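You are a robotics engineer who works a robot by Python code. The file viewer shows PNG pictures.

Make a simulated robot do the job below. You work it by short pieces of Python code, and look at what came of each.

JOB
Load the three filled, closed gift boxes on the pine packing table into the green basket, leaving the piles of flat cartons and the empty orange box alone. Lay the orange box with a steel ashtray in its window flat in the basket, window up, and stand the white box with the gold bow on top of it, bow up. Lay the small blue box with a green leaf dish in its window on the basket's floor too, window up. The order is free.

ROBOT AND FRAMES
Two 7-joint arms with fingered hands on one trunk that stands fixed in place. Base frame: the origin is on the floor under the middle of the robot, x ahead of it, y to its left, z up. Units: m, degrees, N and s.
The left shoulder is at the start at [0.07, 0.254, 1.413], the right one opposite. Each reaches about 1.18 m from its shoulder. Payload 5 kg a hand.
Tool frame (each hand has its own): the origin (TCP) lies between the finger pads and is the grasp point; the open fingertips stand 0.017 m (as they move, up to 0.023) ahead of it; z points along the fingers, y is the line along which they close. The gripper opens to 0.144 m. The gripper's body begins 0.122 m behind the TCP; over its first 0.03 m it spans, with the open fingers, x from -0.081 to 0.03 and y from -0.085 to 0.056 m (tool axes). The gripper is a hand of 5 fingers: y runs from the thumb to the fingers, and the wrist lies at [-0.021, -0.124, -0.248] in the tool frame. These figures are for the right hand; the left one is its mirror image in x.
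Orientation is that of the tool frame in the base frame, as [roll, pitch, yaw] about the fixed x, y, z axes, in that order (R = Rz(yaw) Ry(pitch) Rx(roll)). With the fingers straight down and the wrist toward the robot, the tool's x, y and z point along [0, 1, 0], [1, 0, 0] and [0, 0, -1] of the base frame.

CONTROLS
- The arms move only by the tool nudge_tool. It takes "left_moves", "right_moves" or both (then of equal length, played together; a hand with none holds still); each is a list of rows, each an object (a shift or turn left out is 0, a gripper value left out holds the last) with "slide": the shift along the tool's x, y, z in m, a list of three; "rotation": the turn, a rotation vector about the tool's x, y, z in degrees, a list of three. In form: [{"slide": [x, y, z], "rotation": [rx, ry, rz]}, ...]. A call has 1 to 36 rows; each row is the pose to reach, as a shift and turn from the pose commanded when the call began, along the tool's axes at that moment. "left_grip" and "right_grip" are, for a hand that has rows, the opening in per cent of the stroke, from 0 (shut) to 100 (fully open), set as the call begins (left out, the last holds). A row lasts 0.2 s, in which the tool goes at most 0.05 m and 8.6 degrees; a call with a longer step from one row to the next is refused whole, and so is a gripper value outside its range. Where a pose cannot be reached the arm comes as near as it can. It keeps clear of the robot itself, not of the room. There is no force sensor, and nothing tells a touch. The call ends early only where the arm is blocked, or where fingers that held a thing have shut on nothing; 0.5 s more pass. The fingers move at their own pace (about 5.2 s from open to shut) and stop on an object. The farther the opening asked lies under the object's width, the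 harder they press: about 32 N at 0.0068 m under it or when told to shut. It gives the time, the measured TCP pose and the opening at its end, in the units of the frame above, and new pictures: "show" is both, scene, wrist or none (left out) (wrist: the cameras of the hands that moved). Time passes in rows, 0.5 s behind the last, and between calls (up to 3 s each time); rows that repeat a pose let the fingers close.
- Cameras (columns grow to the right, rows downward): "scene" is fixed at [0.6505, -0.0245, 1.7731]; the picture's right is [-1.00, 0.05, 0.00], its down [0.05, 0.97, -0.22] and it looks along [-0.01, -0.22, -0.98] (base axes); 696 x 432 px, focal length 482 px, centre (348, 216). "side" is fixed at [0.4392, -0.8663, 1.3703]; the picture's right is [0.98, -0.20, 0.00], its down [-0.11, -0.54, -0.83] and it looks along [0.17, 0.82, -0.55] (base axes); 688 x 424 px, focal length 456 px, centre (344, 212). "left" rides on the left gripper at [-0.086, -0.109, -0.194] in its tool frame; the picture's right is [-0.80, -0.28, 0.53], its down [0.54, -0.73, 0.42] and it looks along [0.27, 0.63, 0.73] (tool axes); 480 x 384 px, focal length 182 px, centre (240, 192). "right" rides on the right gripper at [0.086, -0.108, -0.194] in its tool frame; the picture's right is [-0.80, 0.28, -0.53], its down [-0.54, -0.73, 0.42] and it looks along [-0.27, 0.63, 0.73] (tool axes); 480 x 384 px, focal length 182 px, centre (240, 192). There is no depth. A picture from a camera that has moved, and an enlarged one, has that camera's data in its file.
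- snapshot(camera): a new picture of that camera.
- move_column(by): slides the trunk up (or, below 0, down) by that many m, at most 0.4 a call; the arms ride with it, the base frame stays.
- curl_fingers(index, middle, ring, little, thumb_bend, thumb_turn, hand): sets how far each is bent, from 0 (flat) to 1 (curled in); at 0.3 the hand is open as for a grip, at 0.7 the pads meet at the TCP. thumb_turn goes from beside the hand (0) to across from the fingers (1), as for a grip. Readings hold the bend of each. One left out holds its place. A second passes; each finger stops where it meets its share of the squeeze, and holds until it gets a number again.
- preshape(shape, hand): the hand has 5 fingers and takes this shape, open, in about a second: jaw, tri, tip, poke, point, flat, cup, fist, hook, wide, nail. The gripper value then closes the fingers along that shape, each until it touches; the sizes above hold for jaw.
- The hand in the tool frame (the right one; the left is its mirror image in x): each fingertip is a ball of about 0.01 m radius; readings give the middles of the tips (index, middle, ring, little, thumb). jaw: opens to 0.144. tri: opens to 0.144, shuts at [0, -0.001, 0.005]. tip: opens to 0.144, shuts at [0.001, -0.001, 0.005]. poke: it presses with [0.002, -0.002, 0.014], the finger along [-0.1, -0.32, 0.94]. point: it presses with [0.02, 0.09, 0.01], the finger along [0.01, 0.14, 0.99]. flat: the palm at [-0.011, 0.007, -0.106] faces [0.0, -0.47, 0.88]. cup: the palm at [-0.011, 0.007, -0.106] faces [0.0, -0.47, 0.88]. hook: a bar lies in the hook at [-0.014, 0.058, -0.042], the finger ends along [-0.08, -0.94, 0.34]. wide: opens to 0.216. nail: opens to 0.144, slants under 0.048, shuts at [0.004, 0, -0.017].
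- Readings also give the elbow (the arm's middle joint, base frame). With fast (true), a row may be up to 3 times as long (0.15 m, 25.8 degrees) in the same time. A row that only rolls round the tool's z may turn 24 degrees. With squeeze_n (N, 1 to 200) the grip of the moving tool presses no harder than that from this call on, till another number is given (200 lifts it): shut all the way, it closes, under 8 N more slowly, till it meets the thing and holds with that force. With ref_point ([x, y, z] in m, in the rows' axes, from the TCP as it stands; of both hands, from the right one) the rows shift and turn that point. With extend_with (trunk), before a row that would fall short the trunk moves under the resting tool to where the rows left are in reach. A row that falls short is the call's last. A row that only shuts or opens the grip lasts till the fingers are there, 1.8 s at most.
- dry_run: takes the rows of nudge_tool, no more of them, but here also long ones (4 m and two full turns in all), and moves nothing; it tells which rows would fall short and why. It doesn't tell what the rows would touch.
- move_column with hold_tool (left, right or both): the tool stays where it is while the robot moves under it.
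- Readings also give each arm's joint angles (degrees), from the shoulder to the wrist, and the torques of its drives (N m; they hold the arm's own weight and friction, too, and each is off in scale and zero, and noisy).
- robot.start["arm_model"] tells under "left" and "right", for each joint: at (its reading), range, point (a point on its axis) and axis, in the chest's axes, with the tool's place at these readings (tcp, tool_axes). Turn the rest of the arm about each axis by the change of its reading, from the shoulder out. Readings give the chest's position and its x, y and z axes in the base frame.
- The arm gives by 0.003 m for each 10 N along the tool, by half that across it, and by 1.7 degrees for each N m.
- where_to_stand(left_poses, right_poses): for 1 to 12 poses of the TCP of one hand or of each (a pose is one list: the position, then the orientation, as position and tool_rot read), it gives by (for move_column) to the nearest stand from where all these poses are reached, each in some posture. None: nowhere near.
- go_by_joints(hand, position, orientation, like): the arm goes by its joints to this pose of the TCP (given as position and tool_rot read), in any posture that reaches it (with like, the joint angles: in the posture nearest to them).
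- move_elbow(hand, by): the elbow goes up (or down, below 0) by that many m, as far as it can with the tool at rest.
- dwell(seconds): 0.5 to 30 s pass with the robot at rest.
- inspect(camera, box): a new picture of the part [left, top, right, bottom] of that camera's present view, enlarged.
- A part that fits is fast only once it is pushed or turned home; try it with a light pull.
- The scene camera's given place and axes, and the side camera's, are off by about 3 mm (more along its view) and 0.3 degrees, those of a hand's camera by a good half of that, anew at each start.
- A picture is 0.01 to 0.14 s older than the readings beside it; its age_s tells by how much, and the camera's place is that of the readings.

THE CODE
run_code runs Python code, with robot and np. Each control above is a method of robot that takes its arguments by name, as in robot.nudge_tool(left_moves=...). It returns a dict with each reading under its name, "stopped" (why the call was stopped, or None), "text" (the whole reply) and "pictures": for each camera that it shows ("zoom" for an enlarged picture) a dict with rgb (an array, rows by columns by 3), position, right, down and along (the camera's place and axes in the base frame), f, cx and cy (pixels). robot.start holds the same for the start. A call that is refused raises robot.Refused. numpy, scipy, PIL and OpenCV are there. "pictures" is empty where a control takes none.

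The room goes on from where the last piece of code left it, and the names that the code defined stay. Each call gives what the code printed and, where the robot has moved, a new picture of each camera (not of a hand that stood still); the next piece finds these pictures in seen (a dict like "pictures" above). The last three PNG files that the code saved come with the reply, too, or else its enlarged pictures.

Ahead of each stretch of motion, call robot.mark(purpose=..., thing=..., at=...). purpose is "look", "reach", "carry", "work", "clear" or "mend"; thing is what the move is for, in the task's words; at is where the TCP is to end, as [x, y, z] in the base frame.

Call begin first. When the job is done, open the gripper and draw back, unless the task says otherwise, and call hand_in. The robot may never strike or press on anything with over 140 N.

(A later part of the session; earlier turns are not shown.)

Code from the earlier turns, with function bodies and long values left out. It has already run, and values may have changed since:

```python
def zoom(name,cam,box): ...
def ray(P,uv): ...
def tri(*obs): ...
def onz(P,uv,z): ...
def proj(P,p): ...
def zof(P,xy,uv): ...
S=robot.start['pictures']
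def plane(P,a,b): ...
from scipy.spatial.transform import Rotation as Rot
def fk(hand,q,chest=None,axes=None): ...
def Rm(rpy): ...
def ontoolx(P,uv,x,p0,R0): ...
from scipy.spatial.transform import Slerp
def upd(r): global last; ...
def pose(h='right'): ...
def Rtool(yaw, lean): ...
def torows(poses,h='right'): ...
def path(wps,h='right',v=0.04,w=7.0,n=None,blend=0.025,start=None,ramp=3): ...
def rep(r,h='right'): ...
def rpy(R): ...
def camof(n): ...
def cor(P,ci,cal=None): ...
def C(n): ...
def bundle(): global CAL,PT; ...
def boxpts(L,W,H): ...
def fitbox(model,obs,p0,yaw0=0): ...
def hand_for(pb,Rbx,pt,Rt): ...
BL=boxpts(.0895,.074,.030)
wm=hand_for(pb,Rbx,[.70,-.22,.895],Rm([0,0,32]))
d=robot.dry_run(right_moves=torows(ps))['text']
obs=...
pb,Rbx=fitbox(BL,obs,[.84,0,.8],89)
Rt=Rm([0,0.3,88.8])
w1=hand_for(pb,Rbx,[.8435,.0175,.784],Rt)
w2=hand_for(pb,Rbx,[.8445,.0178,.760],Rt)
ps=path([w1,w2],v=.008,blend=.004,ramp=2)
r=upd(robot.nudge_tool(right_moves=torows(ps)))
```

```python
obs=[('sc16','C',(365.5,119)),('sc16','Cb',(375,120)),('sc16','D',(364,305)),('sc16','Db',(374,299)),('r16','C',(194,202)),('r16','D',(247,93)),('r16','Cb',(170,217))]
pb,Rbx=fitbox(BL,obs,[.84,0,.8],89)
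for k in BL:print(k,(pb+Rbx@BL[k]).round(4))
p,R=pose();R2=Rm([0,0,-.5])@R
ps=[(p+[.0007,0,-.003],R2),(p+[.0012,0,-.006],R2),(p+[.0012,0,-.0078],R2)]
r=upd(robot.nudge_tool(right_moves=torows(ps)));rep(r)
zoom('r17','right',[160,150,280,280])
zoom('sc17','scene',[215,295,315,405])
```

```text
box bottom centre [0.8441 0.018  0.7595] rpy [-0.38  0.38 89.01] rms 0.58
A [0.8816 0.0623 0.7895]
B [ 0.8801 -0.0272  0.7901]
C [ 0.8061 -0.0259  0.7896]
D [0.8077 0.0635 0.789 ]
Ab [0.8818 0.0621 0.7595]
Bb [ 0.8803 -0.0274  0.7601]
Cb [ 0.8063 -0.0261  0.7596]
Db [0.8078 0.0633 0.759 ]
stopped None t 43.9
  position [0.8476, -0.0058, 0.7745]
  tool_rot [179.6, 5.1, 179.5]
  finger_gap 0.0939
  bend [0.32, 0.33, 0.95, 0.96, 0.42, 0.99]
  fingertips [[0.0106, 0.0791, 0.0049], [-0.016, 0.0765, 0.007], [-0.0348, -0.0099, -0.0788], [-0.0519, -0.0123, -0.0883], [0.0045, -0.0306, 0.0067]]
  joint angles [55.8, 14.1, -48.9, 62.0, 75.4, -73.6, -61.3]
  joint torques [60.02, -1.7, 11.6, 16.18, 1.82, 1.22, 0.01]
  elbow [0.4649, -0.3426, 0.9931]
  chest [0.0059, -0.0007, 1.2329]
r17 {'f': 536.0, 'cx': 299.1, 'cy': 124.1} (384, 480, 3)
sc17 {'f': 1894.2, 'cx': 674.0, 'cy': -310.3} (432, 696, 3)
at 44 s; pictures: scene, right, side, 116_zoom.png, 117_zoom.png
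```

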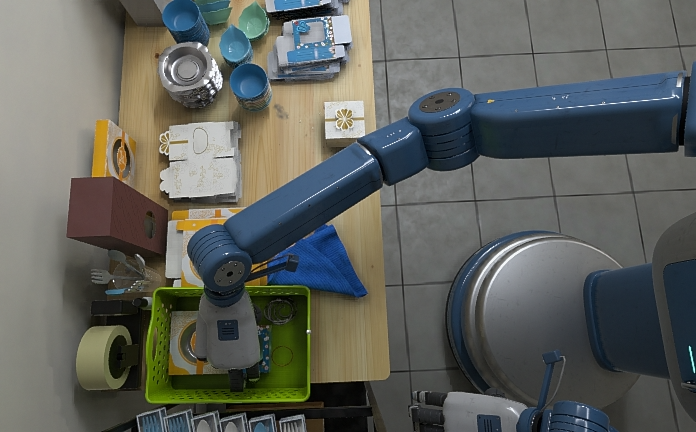

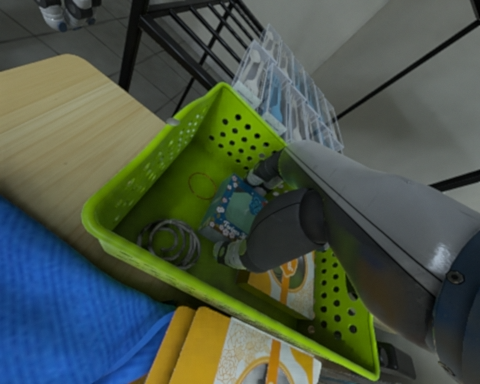

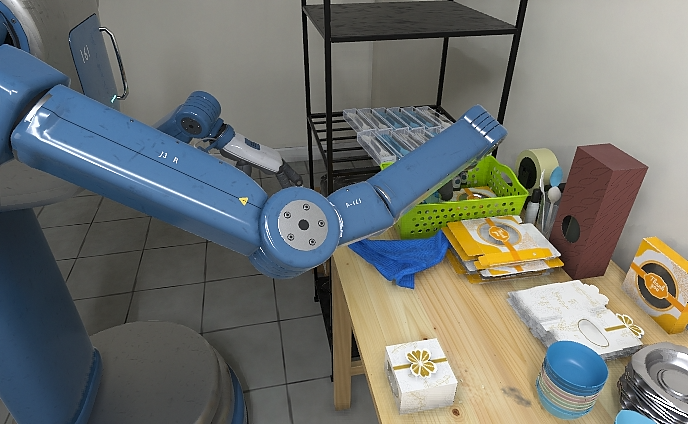

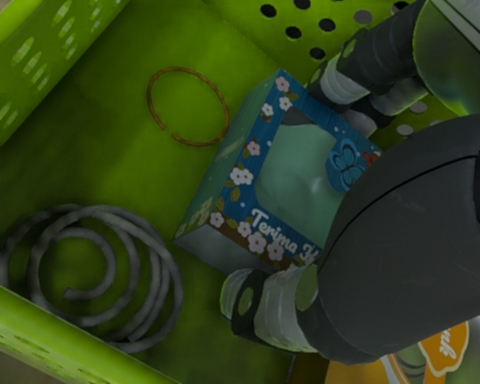

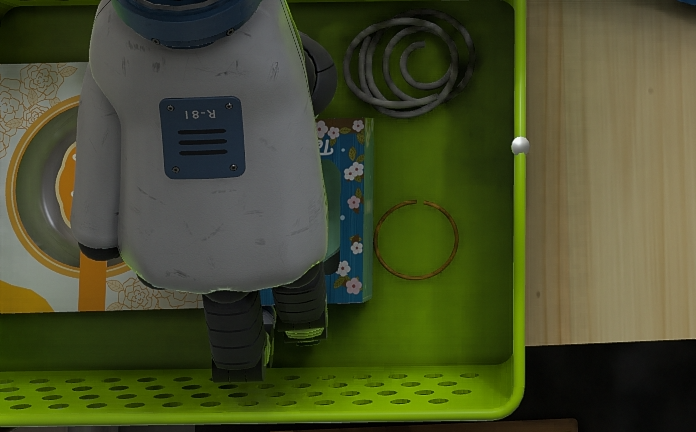

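```python
robot.mark(purpose='clear',thing='small blue box with the green leaf dish',at=[.843,-.012,.90])
r=upd(robot.curl_fingers(index=.28,middle=.30,thumb_bend=.46,hand='right'));rep(r)
zoom('r18','right',[160,130,300,290])
zoom('sc18','scene',[215,295,315,405])
```

```text
stopped None t 45.5
  position [0.8474, -0.0058, 0.7742]
  tool_rot [179.6, 5.1, 179.5]
  finger_gap 0.1066
  bend [0.28, 0.3, 0.95, 0.96, 0.49, 0.99]
  fingertips [[0.0102, 0.0856, 0.0028], [-0.0147, 0.082, 0.0056], [-0.0348, -0.0099, -0.0788], [-0.0519, -0.0123, -0.0883], [0.0034, -0.0348, 0.0053]]
  joint angles [55.8, 14.1, -48.9, 62.1, 75.4, -73.5, -61.3]
  joint torques [61.18, -1.83, 11.45, 16.77, 2.14, 1.29, -0.04]
  elbow [0.4649, -0.3426, 0.9931]
  chest [0.0059, -0.0007, 1.2329]
r18 {'f': 435.5, 'cx': 264.0, 'cy': 148.8} (384, 480, 3)
sc18 {'f': 1894.2, 'cx': 674.0, 'cy': -310.3} (432, 696, 3)
at 45 s; pictures: scene, right, side, 120_zoom.png, 121_zoom.png
```

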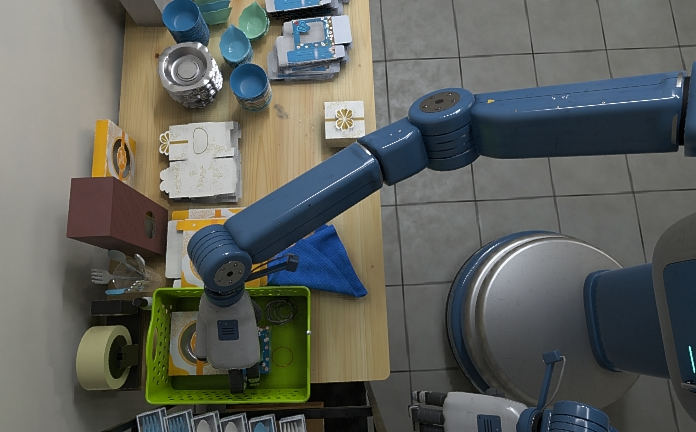

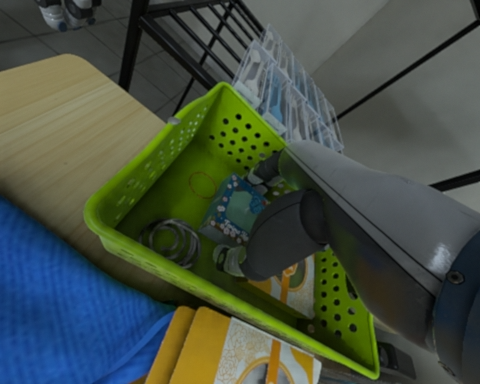

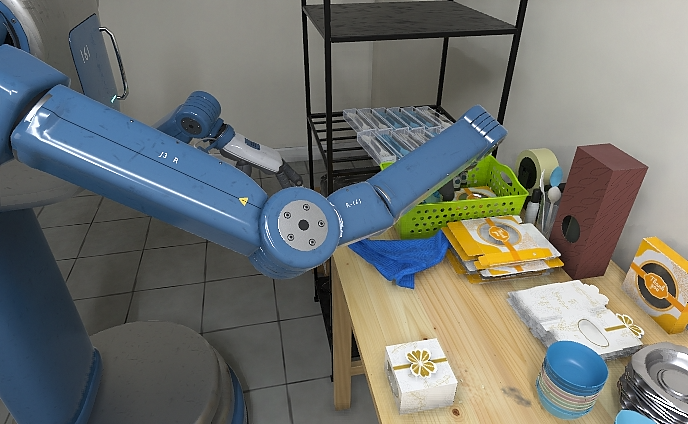

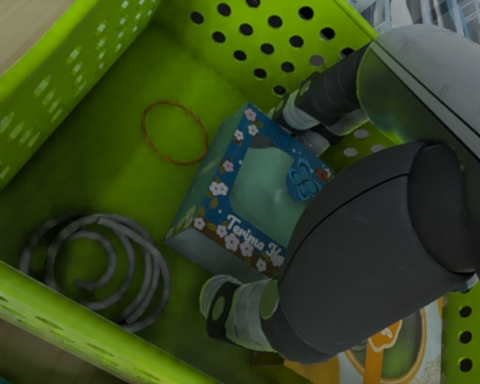

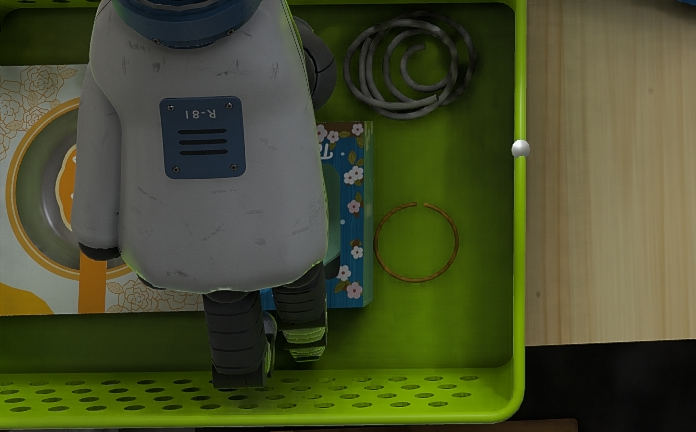

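```python
Sc=cor(S['scene'],0)
print('blue pile edge',[onz(Sc,q,.755) for q in[(275,81),(335,80),(345,62)]])
p,R=pose()
Rw=Rtool(-.3,15)
up=[(p+[0,-.0002,.005],R),(p+[0,-.0005,.016],R),(p+[0,-.001,.035],R),(p+[-.001,-.004,.062],R),(p+[-.003,-.008,.09],R),(p+[-.006,-.014,.112],R),(p+[-.009,-.02,.125],R)]
print(robot.dry_run(right_moves=torows(up+[(np.array([.66,-.41,.90]),Rw),(np.array([.639,-.449,.78]),Rw),(np.array([.66,-.41,.92]),Rw),(np.array([.94,0,.92]),Rw),(np.array([.943,0,.81]),Rw)]))['text'])
r=upd(robot.nudge_tool(right_moves=torows(up)));print(r['stopped'],r['right_position'])
zoom('r19','right',[110,130,330,340])
if r['stopped'] is None:
    robot.mark(purpose='reach',thing='white box with the gold bow',at=[.638,-.449,.781])
    ps=path([([.76,-.19,.915],Slerp([0,1],Rot.from_matrix([R,Rw]))(.4).as_matrix()),([.642,-.44,.885],Rw),([.638,-.449,.85],Rw)],v=.04,blend=.03)
    r=upd(robot.nudge_tool(right_moves=torows(ps),right_grip=74));rep(r)
    zoom('r20','right',[120,150,290,320])
    zoom('sc20','scene',[135,278,305,408])
```

```text
blue pile edge [array([ 0.7944, -0.5712,  0.755 ]), array([ 0.6571, -0.5677,  0.755 ]), array([ 0.6323, -0.612 ,  0.755 ])]
every row is in reach
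right fingertips at the last pose, as now bent (base frame): [[0.935, 0.086, 0.804], [0.96, 0.081, 0.808], [0.957, -0.011, 0.895], [0.971, -0.013, 0.908], [0.941, -0.035, 0.804]]
None [0.8383, -0.0275, 0.8985]
r19 {'f': 331.8, 'cx': 276.6, 'cy': 113.4} (384, 480, 3)
stopped None t 51.4
  position [0.637, -0.447, 0.8491]
  tool_rot [180.0, 14.8, 179.6]
  finger_gap 0.1085
  bend [0.4, 0.4, 0.95, 0.96, 0.4, 0.99]
  fingertips [[0.0118, 0.0628, 0.0065], [-0.0126, 0.0625, 0.0064], [-0.0348, -0.0099, -0.0788], [-0.0519, -0.0123, -0.0883], [-0.0005, -0.0653, 0.0044]]
  joint angles [22.8, 68.0, -23.3, 101.8, 101.9, -70.7, -79.1]
  joint torques [33.2, 18.6, 16.13, 8.46, 2.17, 1.16, 0.22]
  elbow [0.1767, -0.6828, 1.0702]
  chest [0.0032, -0.0032, 1.2323]
r20 {'f': 409.9, 'cx': 319.1, 'cy': 94.9} (384, 480, 3)
sc20 {'f': 1602.8, 'cx': 773.4, 'cy': -206.0} (432, 696, 3)
at 51 s; pictures: scene, right, side, 125_zoom.png, 127_zoom.png, 128_zoom.png
```

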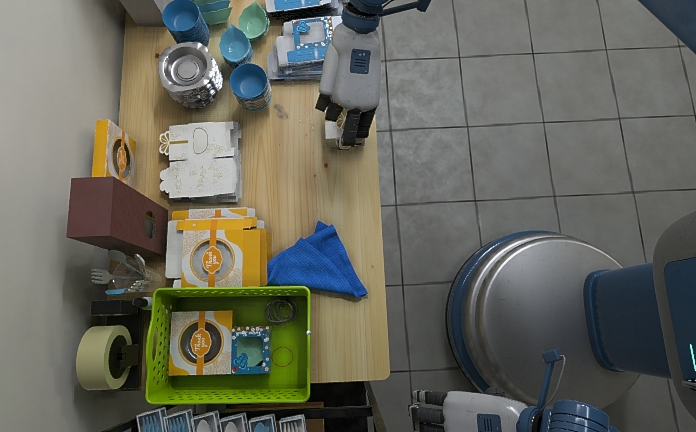

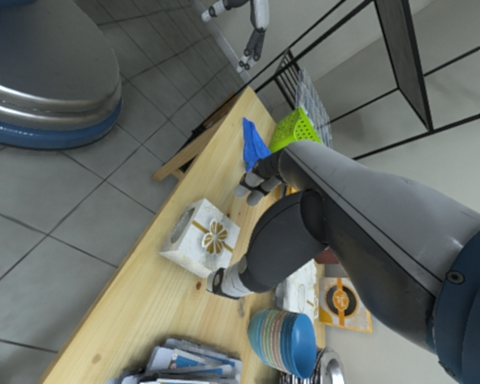

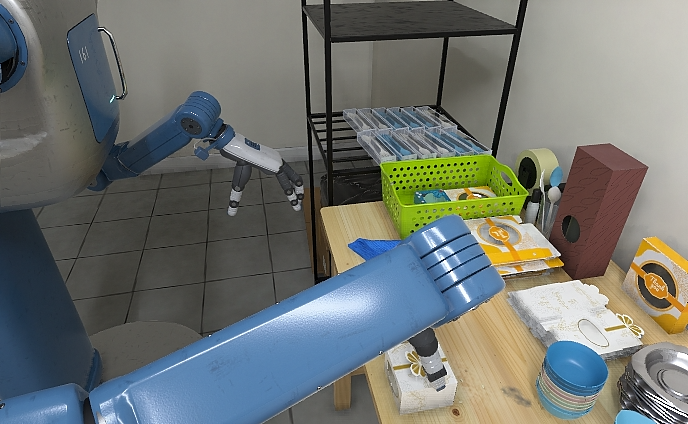

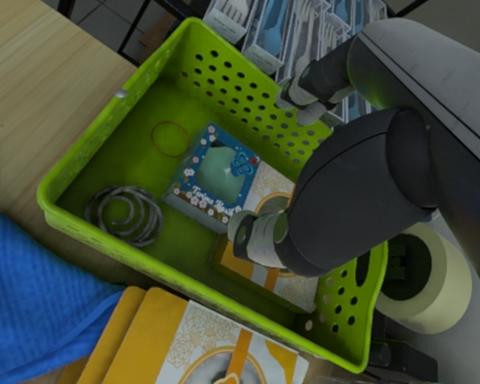

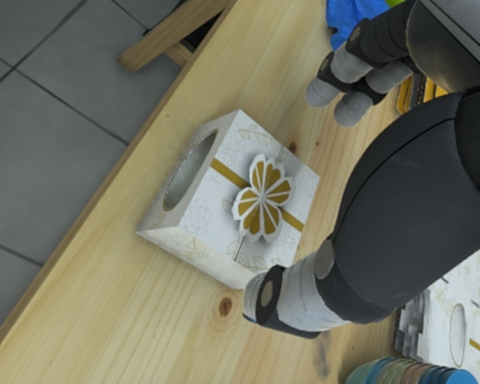

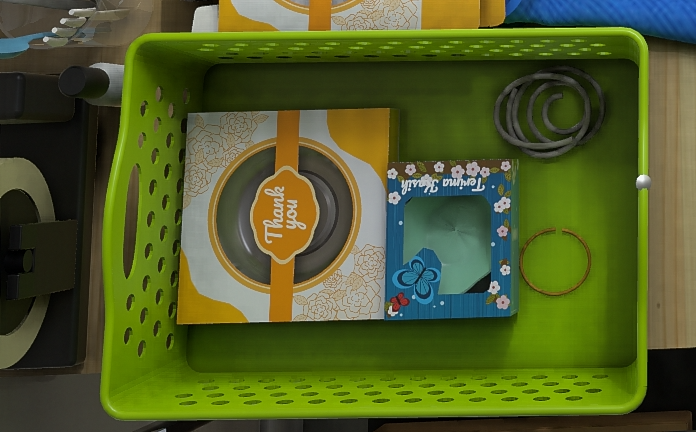

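```python
print([onz(C('r20'),q,.802) for q in[(177,226),(240,109),(320,176)]])
oc=np.mean([onz(C('sc20'),q,.779) for q in[(188,113),(390,108),(384,319),(177,324)]],axis=0);print('orange top centre',oc)
ps=path([([.638,-.4485,.82],Rw),([.638,-.4485,.781],Rw)],v=.016,blend=.01)
r=upd(robot.nudge_tool(right_moves=torows(ps)));rep(r)
zoom('r21','right',[150,130,310,310])
```

```text
[array([ 0.5981, -0.4918,  0.802 ]), array([ 0.5986, -0.4081,  0.802 ]), array([ 0.6818, -0.4077,  0.802 ])]
orange top centre [0.9438   0.001175 0.779   ]
stopped None t 53.3
  position [0.6377, -0.4478, 0.7832]
  tool_rot [180.0, 14.8, 179.6]
  finger_gap 0.1085
  bend [0.4, 0.4, 0.95, 0.96, 0.4, 0.99]
  fingertips [[0.0118, 0.0628, 0.0065], [-0.0126, 0.0625, 0.0064], [-0.0348, -0.0099, -0.0788], [-0.0519, -0.0123, -0.0883], [-0.0005, -0.0653, 0.0044]]
  joint angles [19.4, 65.0, -24.7, 98.3, 99.5, -67.6, -83.7]
  joint torques [32.48, 19.89, 15.83, 9.46, 2.11, 0.97, 0.12]
  elbow [0.1702, -0.6709, 1.045]
  chest [0.0032, -0.0031, 1.2323]
r21 {'f': 387.1, 'cx': 261.3, 'cy': 132.3} (384, 480, 3)
at 53 s; pictures: scene, right, side, 131_zoom.png
```

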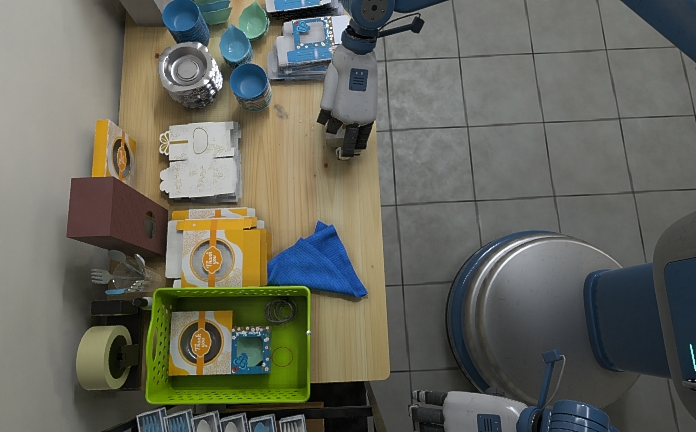

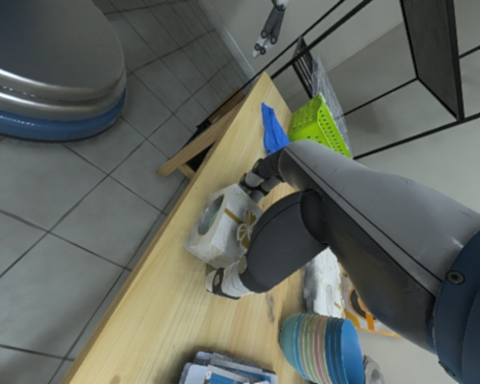

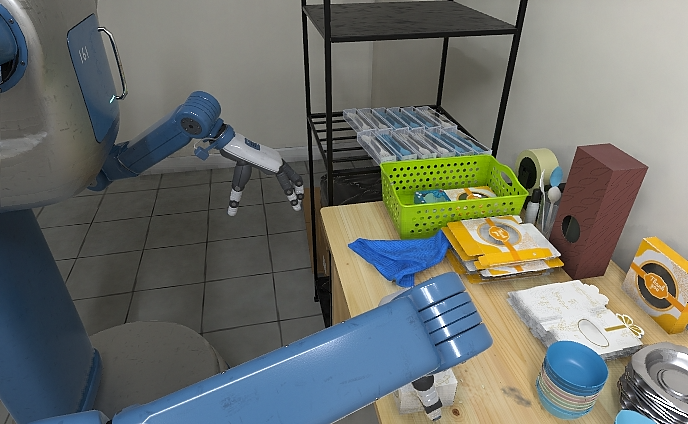

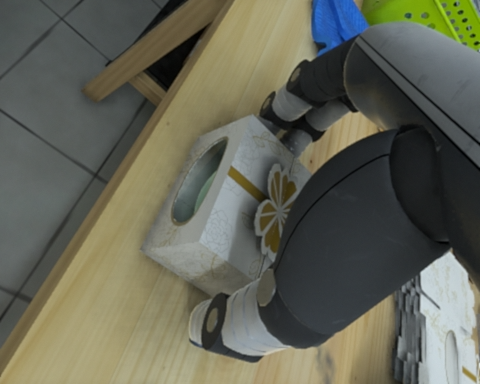

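```python
p,R=pose()
q=p+[.0005,-.0007,-.004]
r=upd(robot.nudge_tool(right_moves=torows([(q,R)]*6),right_grip=0,squeeze_n=20));rep(r)
zoom('r22','right',[150,130,310,310])
pgw,Rgw=pose()
if .074<r['right_finger_gap']<.09:
    robot.mark(purpose='carry',thing='white box with the gold bow',at=[.942,.002,.809])
    p,R=pose()
    ps=[(p+[0,0,z],R) for z in(.003,.009,.018)]+[(p+[.002,.003,.032],R),(p+[.005,.008,.047],R),(p+[.008,.013,.058],R)]
    r=upd(robot.nudge_tool(right_moves=torows(ps)));rep(r)
    zoom('r23','right',[150,130,310,310])
    zoom('si23','side',[370,310,490,420])
```

```text
stopped None t 55.0
  position [0.6406, -0.4478, 0.778]
  tool_rot [180.0, 14.8, 179.6]
  finger_gap 0.0764
  bend [0.5, 0.5, 0.97, 0.98, 0.48, 1.0]
  fingertips [[0.012, 0.0472, 0.0063], [-0.0127, 0.0469, 0.0048], [-0.0351, -0.0104, -0.0817], [-0.0504, -0.0107, -0.0906], [0.0002, -0.0518, 0.0046]]
  joint angles [19.4, 64.7, -24.9, 97.9, 99.3, -67.5, -84.0]
  joint torques [32.42, 18.55, 14.93, 9.57, 2.2, 0.97, 0.16]
  elbow [0.1703, -0.6721, 1.0422]
  chest [0.0033, -0.0032, 1.2323]
r22 {'f': 387.1, 'cx': 261.3, 'cy': 132.3} (384, 480, 3)
stopped None t 56.6
  position [0.6462, -0.4363, 0.8362]
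  tool_rot [-179.9, 14.8, 179.7]
  finger_gap 0.0747
  bend [0.5, 0.5, 1.0, 1.0, 0.48, 1.0]
  fingertips [[0.0128, 0.0452, 0.0055], [-0.0121, 0.0461, 0.0048], [-0.0359, -0.0065, -0.0929], [-0.0526, -0.0082, -0.0993], [0.0002, -0.0518, 0.0046]]
  joint angles [24.3, 65.9, -25.1, 100.8, 99.9, -70.7, -78.7]
  joint torques [33.13, 17.47, 16.46, 9.14, 2.34, 1.15, 0.09]
  elbow [0.1829, -0.673, 1.0586]
  chest [0.0045, -0.0018, 1.232]
r23 {'f': 387.1, 'cx': 261.3, 'cy': 132.3} (384, 480, 3)
si23 {'f': 1758.0, 'cx': 12.5, 'cy': -377.7} (424, 688, 3)
at 57 s; pictures: scene, right, side, 134_zoom.png, 136_zoom.png, 137_zoom.png
```

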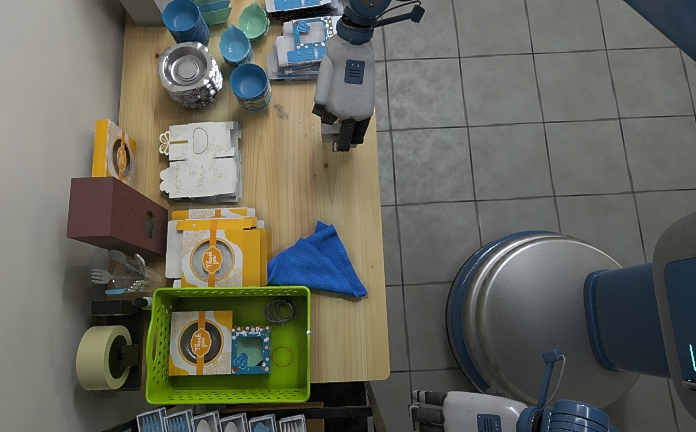

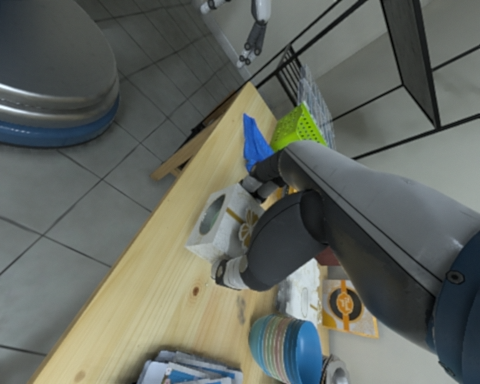

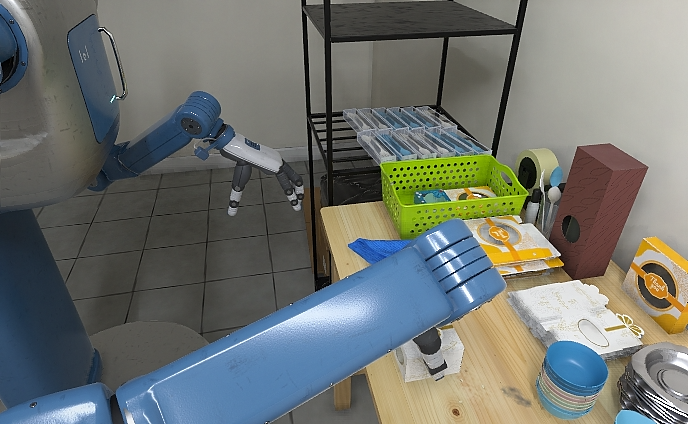

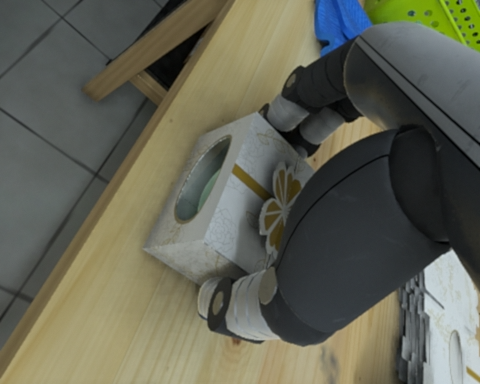

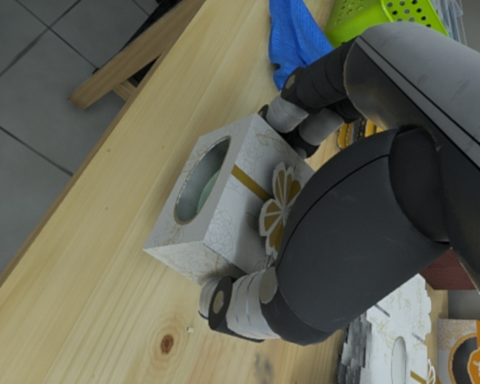

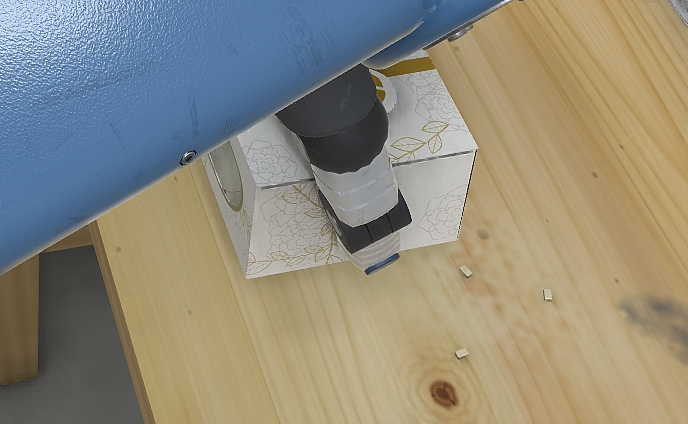

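```python
WH=boxpts(.0838,.0838,.052)
obs=[('si23','A',(477,148)),('si23','B',(257,186)),('si23','Ab',(457,240)),('si23','Bb',(246,278)),('r23','B',(202,241)),('r23','C',(254,114)),('r23','Bb',(143,249)),('r23','Cb',(200,137))]
pb,Rbx=fitbox(WH,obs,[.64,-.44,.81])
Rt=Rm([0,0,-1.2])
wm=hand_for(pb,Rbx,[.72,-.33,.89],Rt)
w1=hand_for(pb,Rbx,[.938,0,.89],Rt);w2=hand_for(pb,Rbx,[.943,.001,.792],Rt)
print(w2[0],rpy(w2[1]))
ps=path([wm,w1,w2],v=.032,w=6.5,blend=.025)
d=robot.dry_run(right_moves=torows(ps))['text'];print(len(ps),d)
if d.startswith('every row') and abs(rpy(w2[1])[1]-15)<5 and abs(w2[0][2]-.82)<.005:
    r=upd(robot.nudge_tool(right_moves=torows(ps)));rep(r)
    zoom('r24','right',[150,130,310,310])
    zoom('sc24','scene',[135,278,305,408])
    zoom('si24','side',[420,140,540,225])
```

```text
box bottom centre [ 0.6465 -0.4387  0.8073] rpy [-0.94 -0.21  0.56] rms 2.53
[0.94283131 0.00297796 0.82094353] [179.13171583566782, 14.57399070362644, 177.69850550953137]
23 every row is in reach
right fingertips at the last pose, as now bent (base frame): [[0.934, 0.048, 0.815], [0.958, 0.048, 0.823], [0.954, -0.006, 0.922], [0.968, -0.008, 0.933], [0.943, -0.049, 0.819]]
stopped None t 62.4
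  position [0.9437, 0.0029, 0.8248]
  tool_rot [179.0, 14.9, 177.9]
  finger_gap 0.0744
  bend [0.5, 0.5, 1.0, 1.0, 0.48, 1.0]
  fingertips [[0.0128, 0.0452, 0.0055], [-0.012, 0.0451, 0.0048], [-0.0359, -0.0065, -0.0929], [-0.0526, -0.0082, -0.0993], [0.0003, -0.052, 0.0052]]
  joint angles [62.7, 8.6, -46.6, 49.4, 72.5, -68.0, -70.0]
  joint torques [66.84, -2.31, 10.7, 16.87, 2.12, 1.57, 0.09]
  elbow [0.4945, -0.2964, 1.0424]
  chest [0.0053, 0.0002, 1.2327]
r24 {'f': 387.1, 'cx': 261.3, 'cy': 132.3} (384, 480, 3)
sc24 {'f': 1602.8, 'cx': 773.4, 'cy': -206.0} (432, 696, 3)
si24 {'f': 2275.1, 'cx': -334.4, 'cy': 359.2} (424, 688, 3)
at 62 s; pictures: scene, right, side, 141_zoom.png, 142_zoom.png, 143_zoom.png
```

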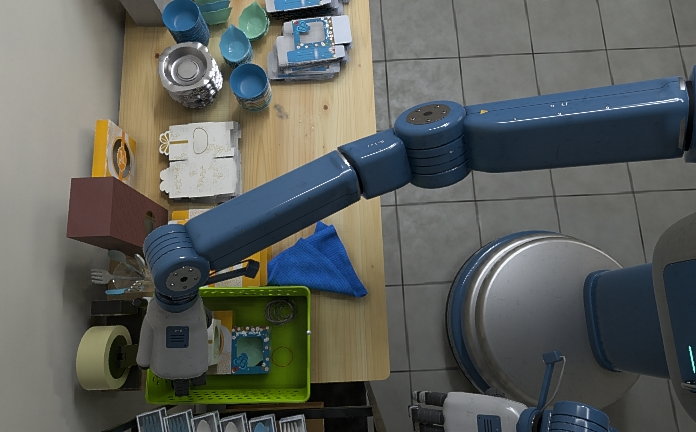

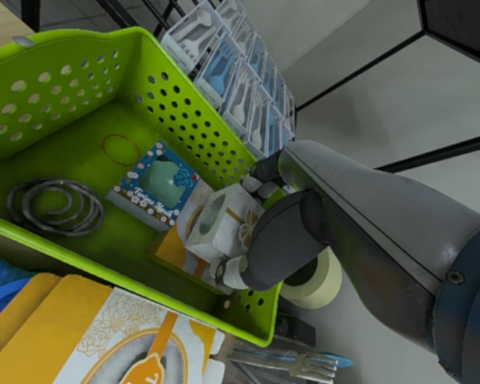

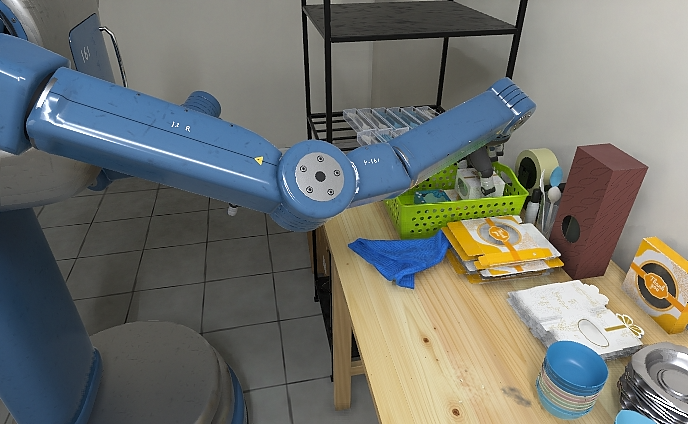

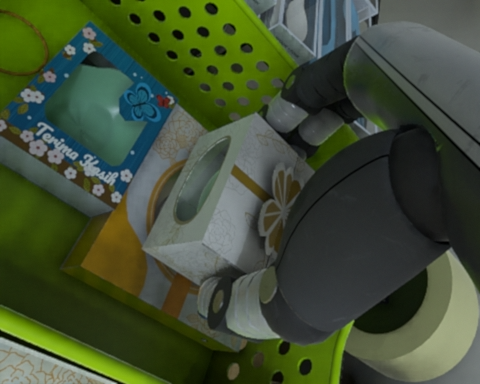

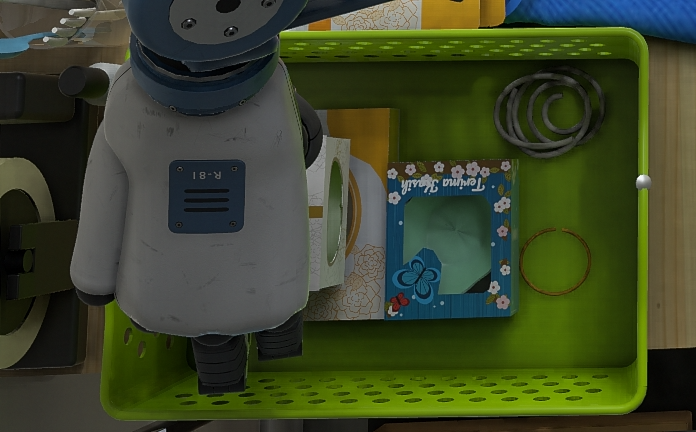

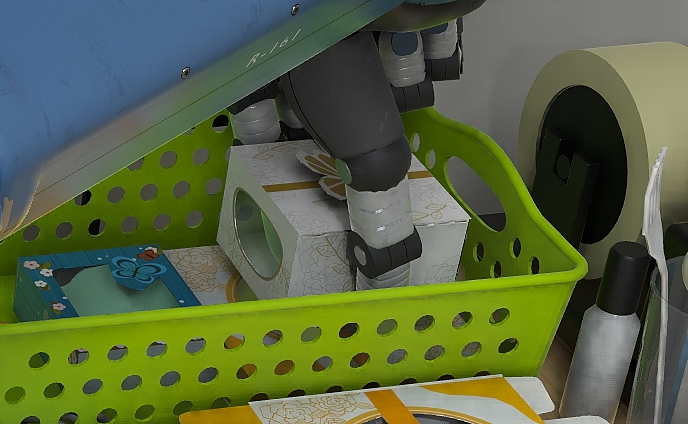

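```python
obs=[('si24','A',(470,217)),('si24','B',(299,234)),('si24','C',(231,146)),('si24','Cb',(217,240)),('sc24','B',(325,137)),('sc24','Bb',(350,140)),('sc24','C',(319,289)),('sc24','Cb',(344,283)),('r24','B',(202,241)),('r24','C',(254,114)),('r24','Bb',(143,249)),('r24','Cb',(200,137))]
pb,Rbx=fitbox(WH,obs,[.94,0,.8])
for k in WH:print(k,(pb+Rbx@WH[k]).round(4))
```

```text
box bottom centre [ 0.9447 -0.001   0.7947] rpy [ 0.45 -0.29 -1.8 ] rms 1.51
A [ 0.985  -0.0446  0.8466]
B [ 0.9012 -0.042   0.8461]
C [0.9038 0.0418 0.8468]
D [0.9876 0.0391 0.8472]
Ab [ 0.9852 -0.0442  0.7946]
Bb [ 0.9015 -0.0416  0.7941]
Cb [0.9041 0.0422 0.7948]
Db [0.9879 0.0395 0.7952]
at 62 s; pictures: none, as the robot has not moved
```

```python
p,R=pose()
ps=[(p+np.array([-.001,0,-.0162])*f,R) for f in(.2,.5,.75,.92,1)]
r=upd(robot.nudge_tool(right_moves=torows(ps)));rep(r)
zoom('r25','right',[150,130,310,310])
zoom('si25','side',[420,140,540,225])
```

```text
stopped None t 63.6
  position [0.9417, 0.002, 0.8105]
  tool_rot [179.1, 14.8, 177.8]
  finger_gap 0.0741
  bend [0.5, 0.5, 1.0, 1.0, 0.48, 1.0]
  fingertips [[0.0118, 0.0449, 0.0062], [-0.0132, 0.0445, 0.0063], [-0.0359, -0.0065, -0.0929], [-0.0526, -0.0082, -0.0993], [0.0003, -0.052, 0.0052]]
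  joint angles [62.3, 8.8, -48.1, 49.0, 73.5, -66.6, -70.5]
  joint torques [65.06, -1.72, 10.6, 17.28, 1.85, 1.56, 0.21]
  elbow [0.4919, -0.3007, 1.036]
  chest [0.0068, 0.0012, 1.2325]
r25 {'f': 387.1, 'cx': 261.3, 'cy': 132.3} (384, 480, 3)
si25 {'f': 2275.1, 'cx': -334.4, 'cy': 359.2} (424, 688, 3)
at 64 s; pictures: scene, right, side, 146_zoom.png, 147_zoom.png
```

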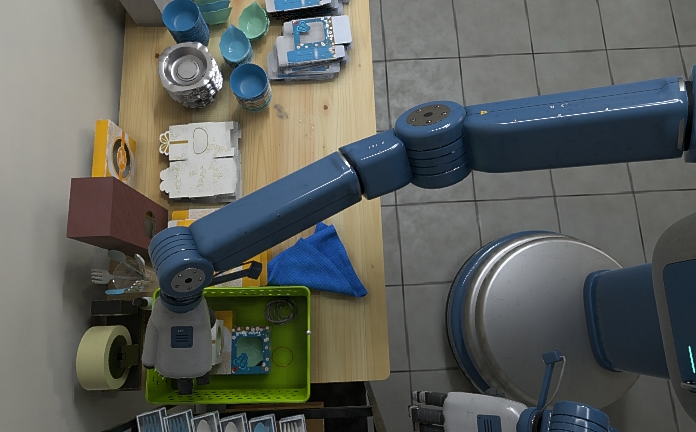

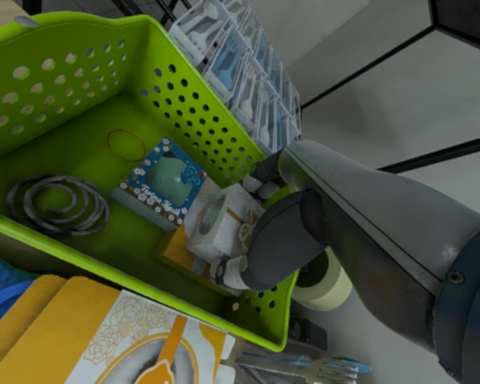

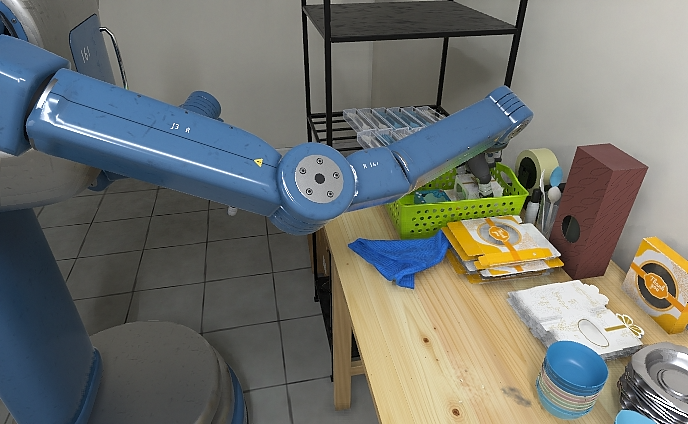

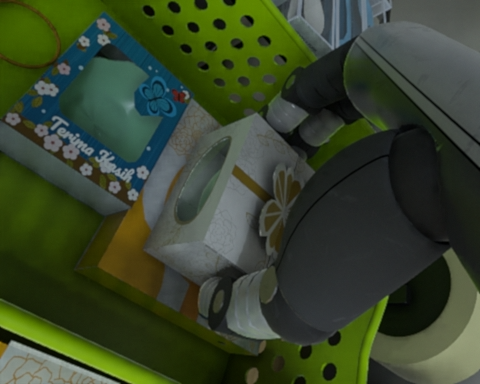

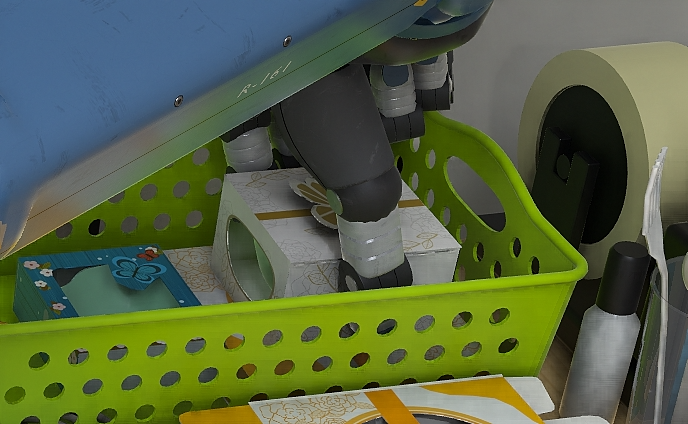

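```python
robot.mark(purpose='clear',thing='white box with the gold bow',at=[.62,-.25,.96])
p,R=pose()
r=upd(robot.nudge_tool(right_moves=[{'slide':[0,0,0]}],right_grip=68));rep(r)
zoom('r26','right',[150,130,310,310])
if r['right_finger_gap']>.092:
    p,R=pose()
    up=[(p+[0,-.0005,.005],R),(p+[0,-.001,.016],R),(p+[-.001,-.001,.035],R),(p+[-.003,-.002,.06],R)]
    ps=path([([.93,-.005,.935],R),([.62,-.25,.96],R)],v=.036,blend=.035,start=up[-1],ramp=1)
    ps=up+ps[:-1]+[(ps[-2][0]+(ps[-1][0]-ps[-2][0])*f,R) for f in(.67,1)]
    r=upd(robot.nudge_tool(right_moves=torows(ps)));rep(r)
    zoom('sc27','scene',[135,278,305,408])
    zoom('si27','side',[400,145,540,235])
```

```text
stopped None t 65.3
  position [0.9409, 0.0035, 0.8073]
  tool_rot [179.1, 14.9, 178.1]
  finger_gap 0.098
  bend [0.43, 0.43, 0.96, 0.96, 0.43, 0.99]
  fingertips [[0.0137, 0.059, 0.0055], [-0.0135, 0.0593, 0.006], [-0.0358, -0.0103, -0.0805], [-0.0522, -0.012, -0.0879], [-0.0005, -0.0593, 0.0037]]
  joint angles [62.3, 8.7, -48.0, 48.7, 73.6, -66.5, -70.7]
  joint torques [64.52, -1.97, 10.2, 17.37, 1.92, 1.39, 0.15]
  elbow [0.4989, -0.2994, 1.0339]
  chest [0.0069, 0.0012, 1.2325]
r26 {'f': 387.1, 'cx': 261.3, 'cy': 132.3} (384, 480, 3)
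stopped None t 70.0
  position [0.6187, -0.2486, 0.9615]
  tool_rot [178.9, 14.8, 177.8]
  finger_gap 0.0972
  bend [0.43, 0.43, 0.95, 0.96, 0.43, 0.99]
  fingertips [[0.0137, 0.059, 0.0055], [-0.0132, 0.0594, 0.0054], [-0.0352, -0.01, -0.0798], [-0.0513, -0.0111, -0.088], [-0.0005, -0.0593, 0.0037]]
  joint angles [39.0, 57.0, -30.1, 119.8, 89.4, -76.2, -46.0]
  joint torques [37.99, 9.71, 14.38, 7.66, 1.17, 2.16, 0.23]
  elbow [0.2624, -0.6378, 1.0422]
  chest [0.0036, -0.0009, 1.2318]
sc27 {'f': 1602.8, 'cx': 773.4, 'cy': -206.0} (432, 696, 3)
si27 {'f': 2148.7, 'cx': -249.6, 'cy': 315.6} (424, 688, 3)
at 70 s; pictures: scene, right, side, 150_zoom.png, 152_zoom.png, 153_zoom.png
```

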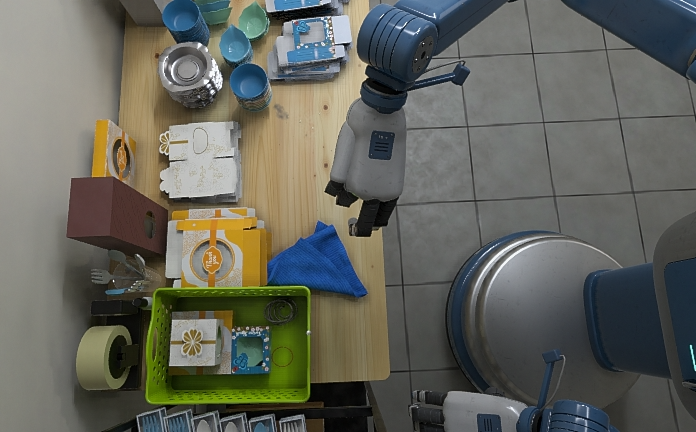

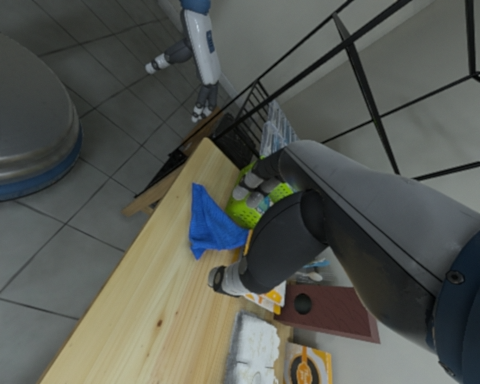

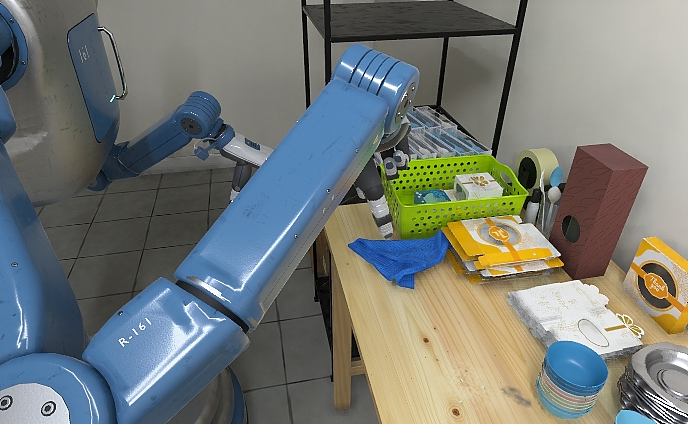

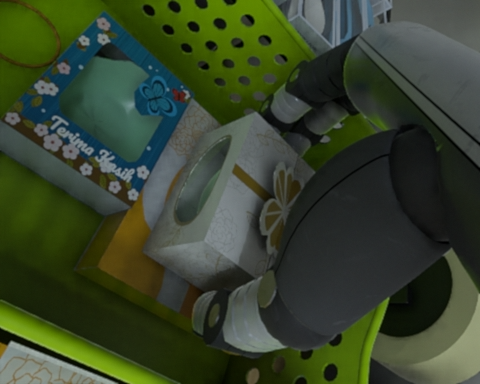

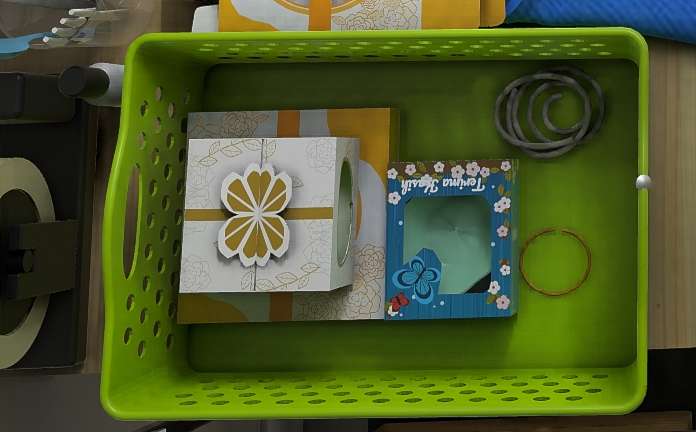

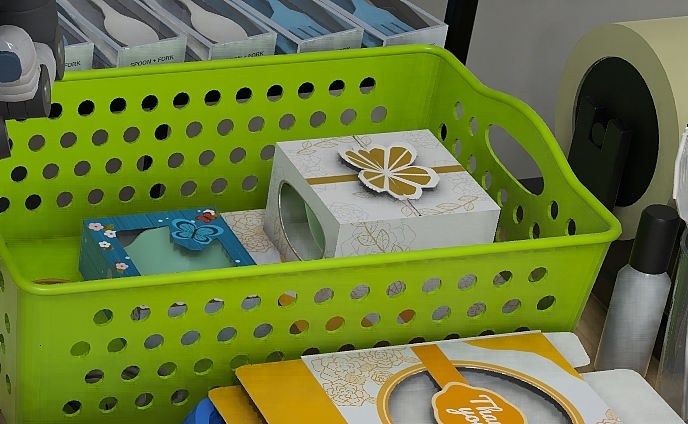

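```python
print('white');fitbox(WH,[('sc27','A',(189,139)),('sc27','B',(336,137)),('sc27','C',(330,290)),('sc27','D',(179,292)),('sc27','Bb',(360,139)),('sc27','Cb',(354,283)),('si27','A',(500,208)),('si27','B',(339,223)),('si27','C',(276,143)),('si27','D',(428,129))],[.94,0,.78])
print('blue');fitbox(BL,[('sc27','B',(388,162)),('sc27','C',(511,159)),('sc27','D',(510,316)),('sc27','A',(385,319)),('si27','D',(83,219)),('si27','A',(215,208))],[.84,0,.75],89)
print('basket shift',onz(C('sc27'),(644,182),.857)-onz(C('sc6'),(644,177.5),.857),onz(C('sc27'),(125,420),.848)-onz(C('sc6'),(125,413),.848))
from PIL import Image
a=S['scene']['rgb'].astype(float);b=robot.snapshot(camera='scene')['pictures']['scene']['rgb'].astype(float)
d=np.clip(np.abs(a-b)*3,0,255)
Image.fromarray(np.hstack([a[:,:420],b[:,:420],d[:,:420]]).astype('uint8')).save('cmp.png')
```

```text
white
box bottom centre [ 0.9429 -0.0012  0.7794] rpy [-0.26 -0.17 -1.93] rms 0.61
blue
box bottom centre [0.8448 0.0183 0.7534] rpy [ 1.07  1.21 88.99] rms 0.28
basket shift [1.0e-04 2.4e-03 0.0e+00] [-1.0e-04  3.6e-03  0.0e+00]
at 70 s; pictures: cmp.png
```

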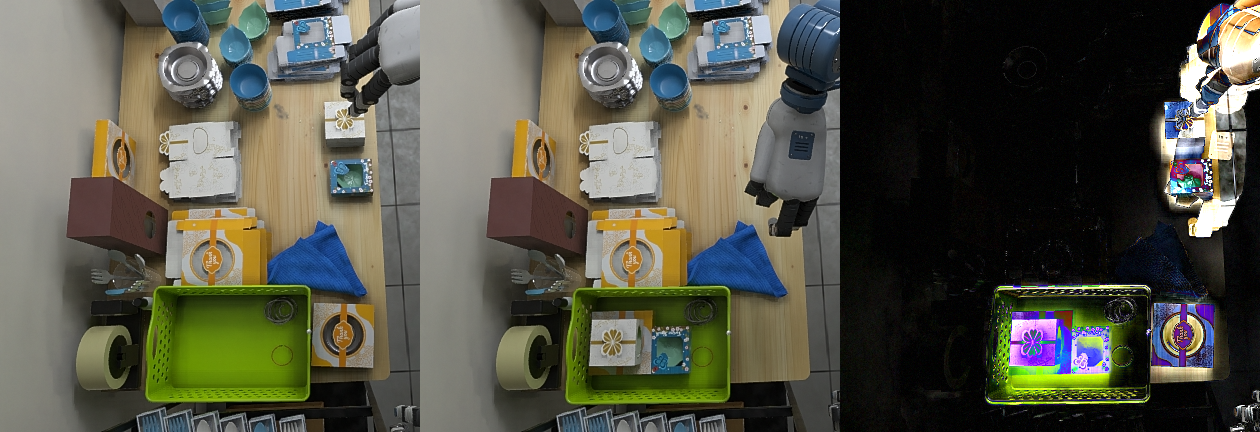

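Request:
hand_in()

```text
Handed in.
```

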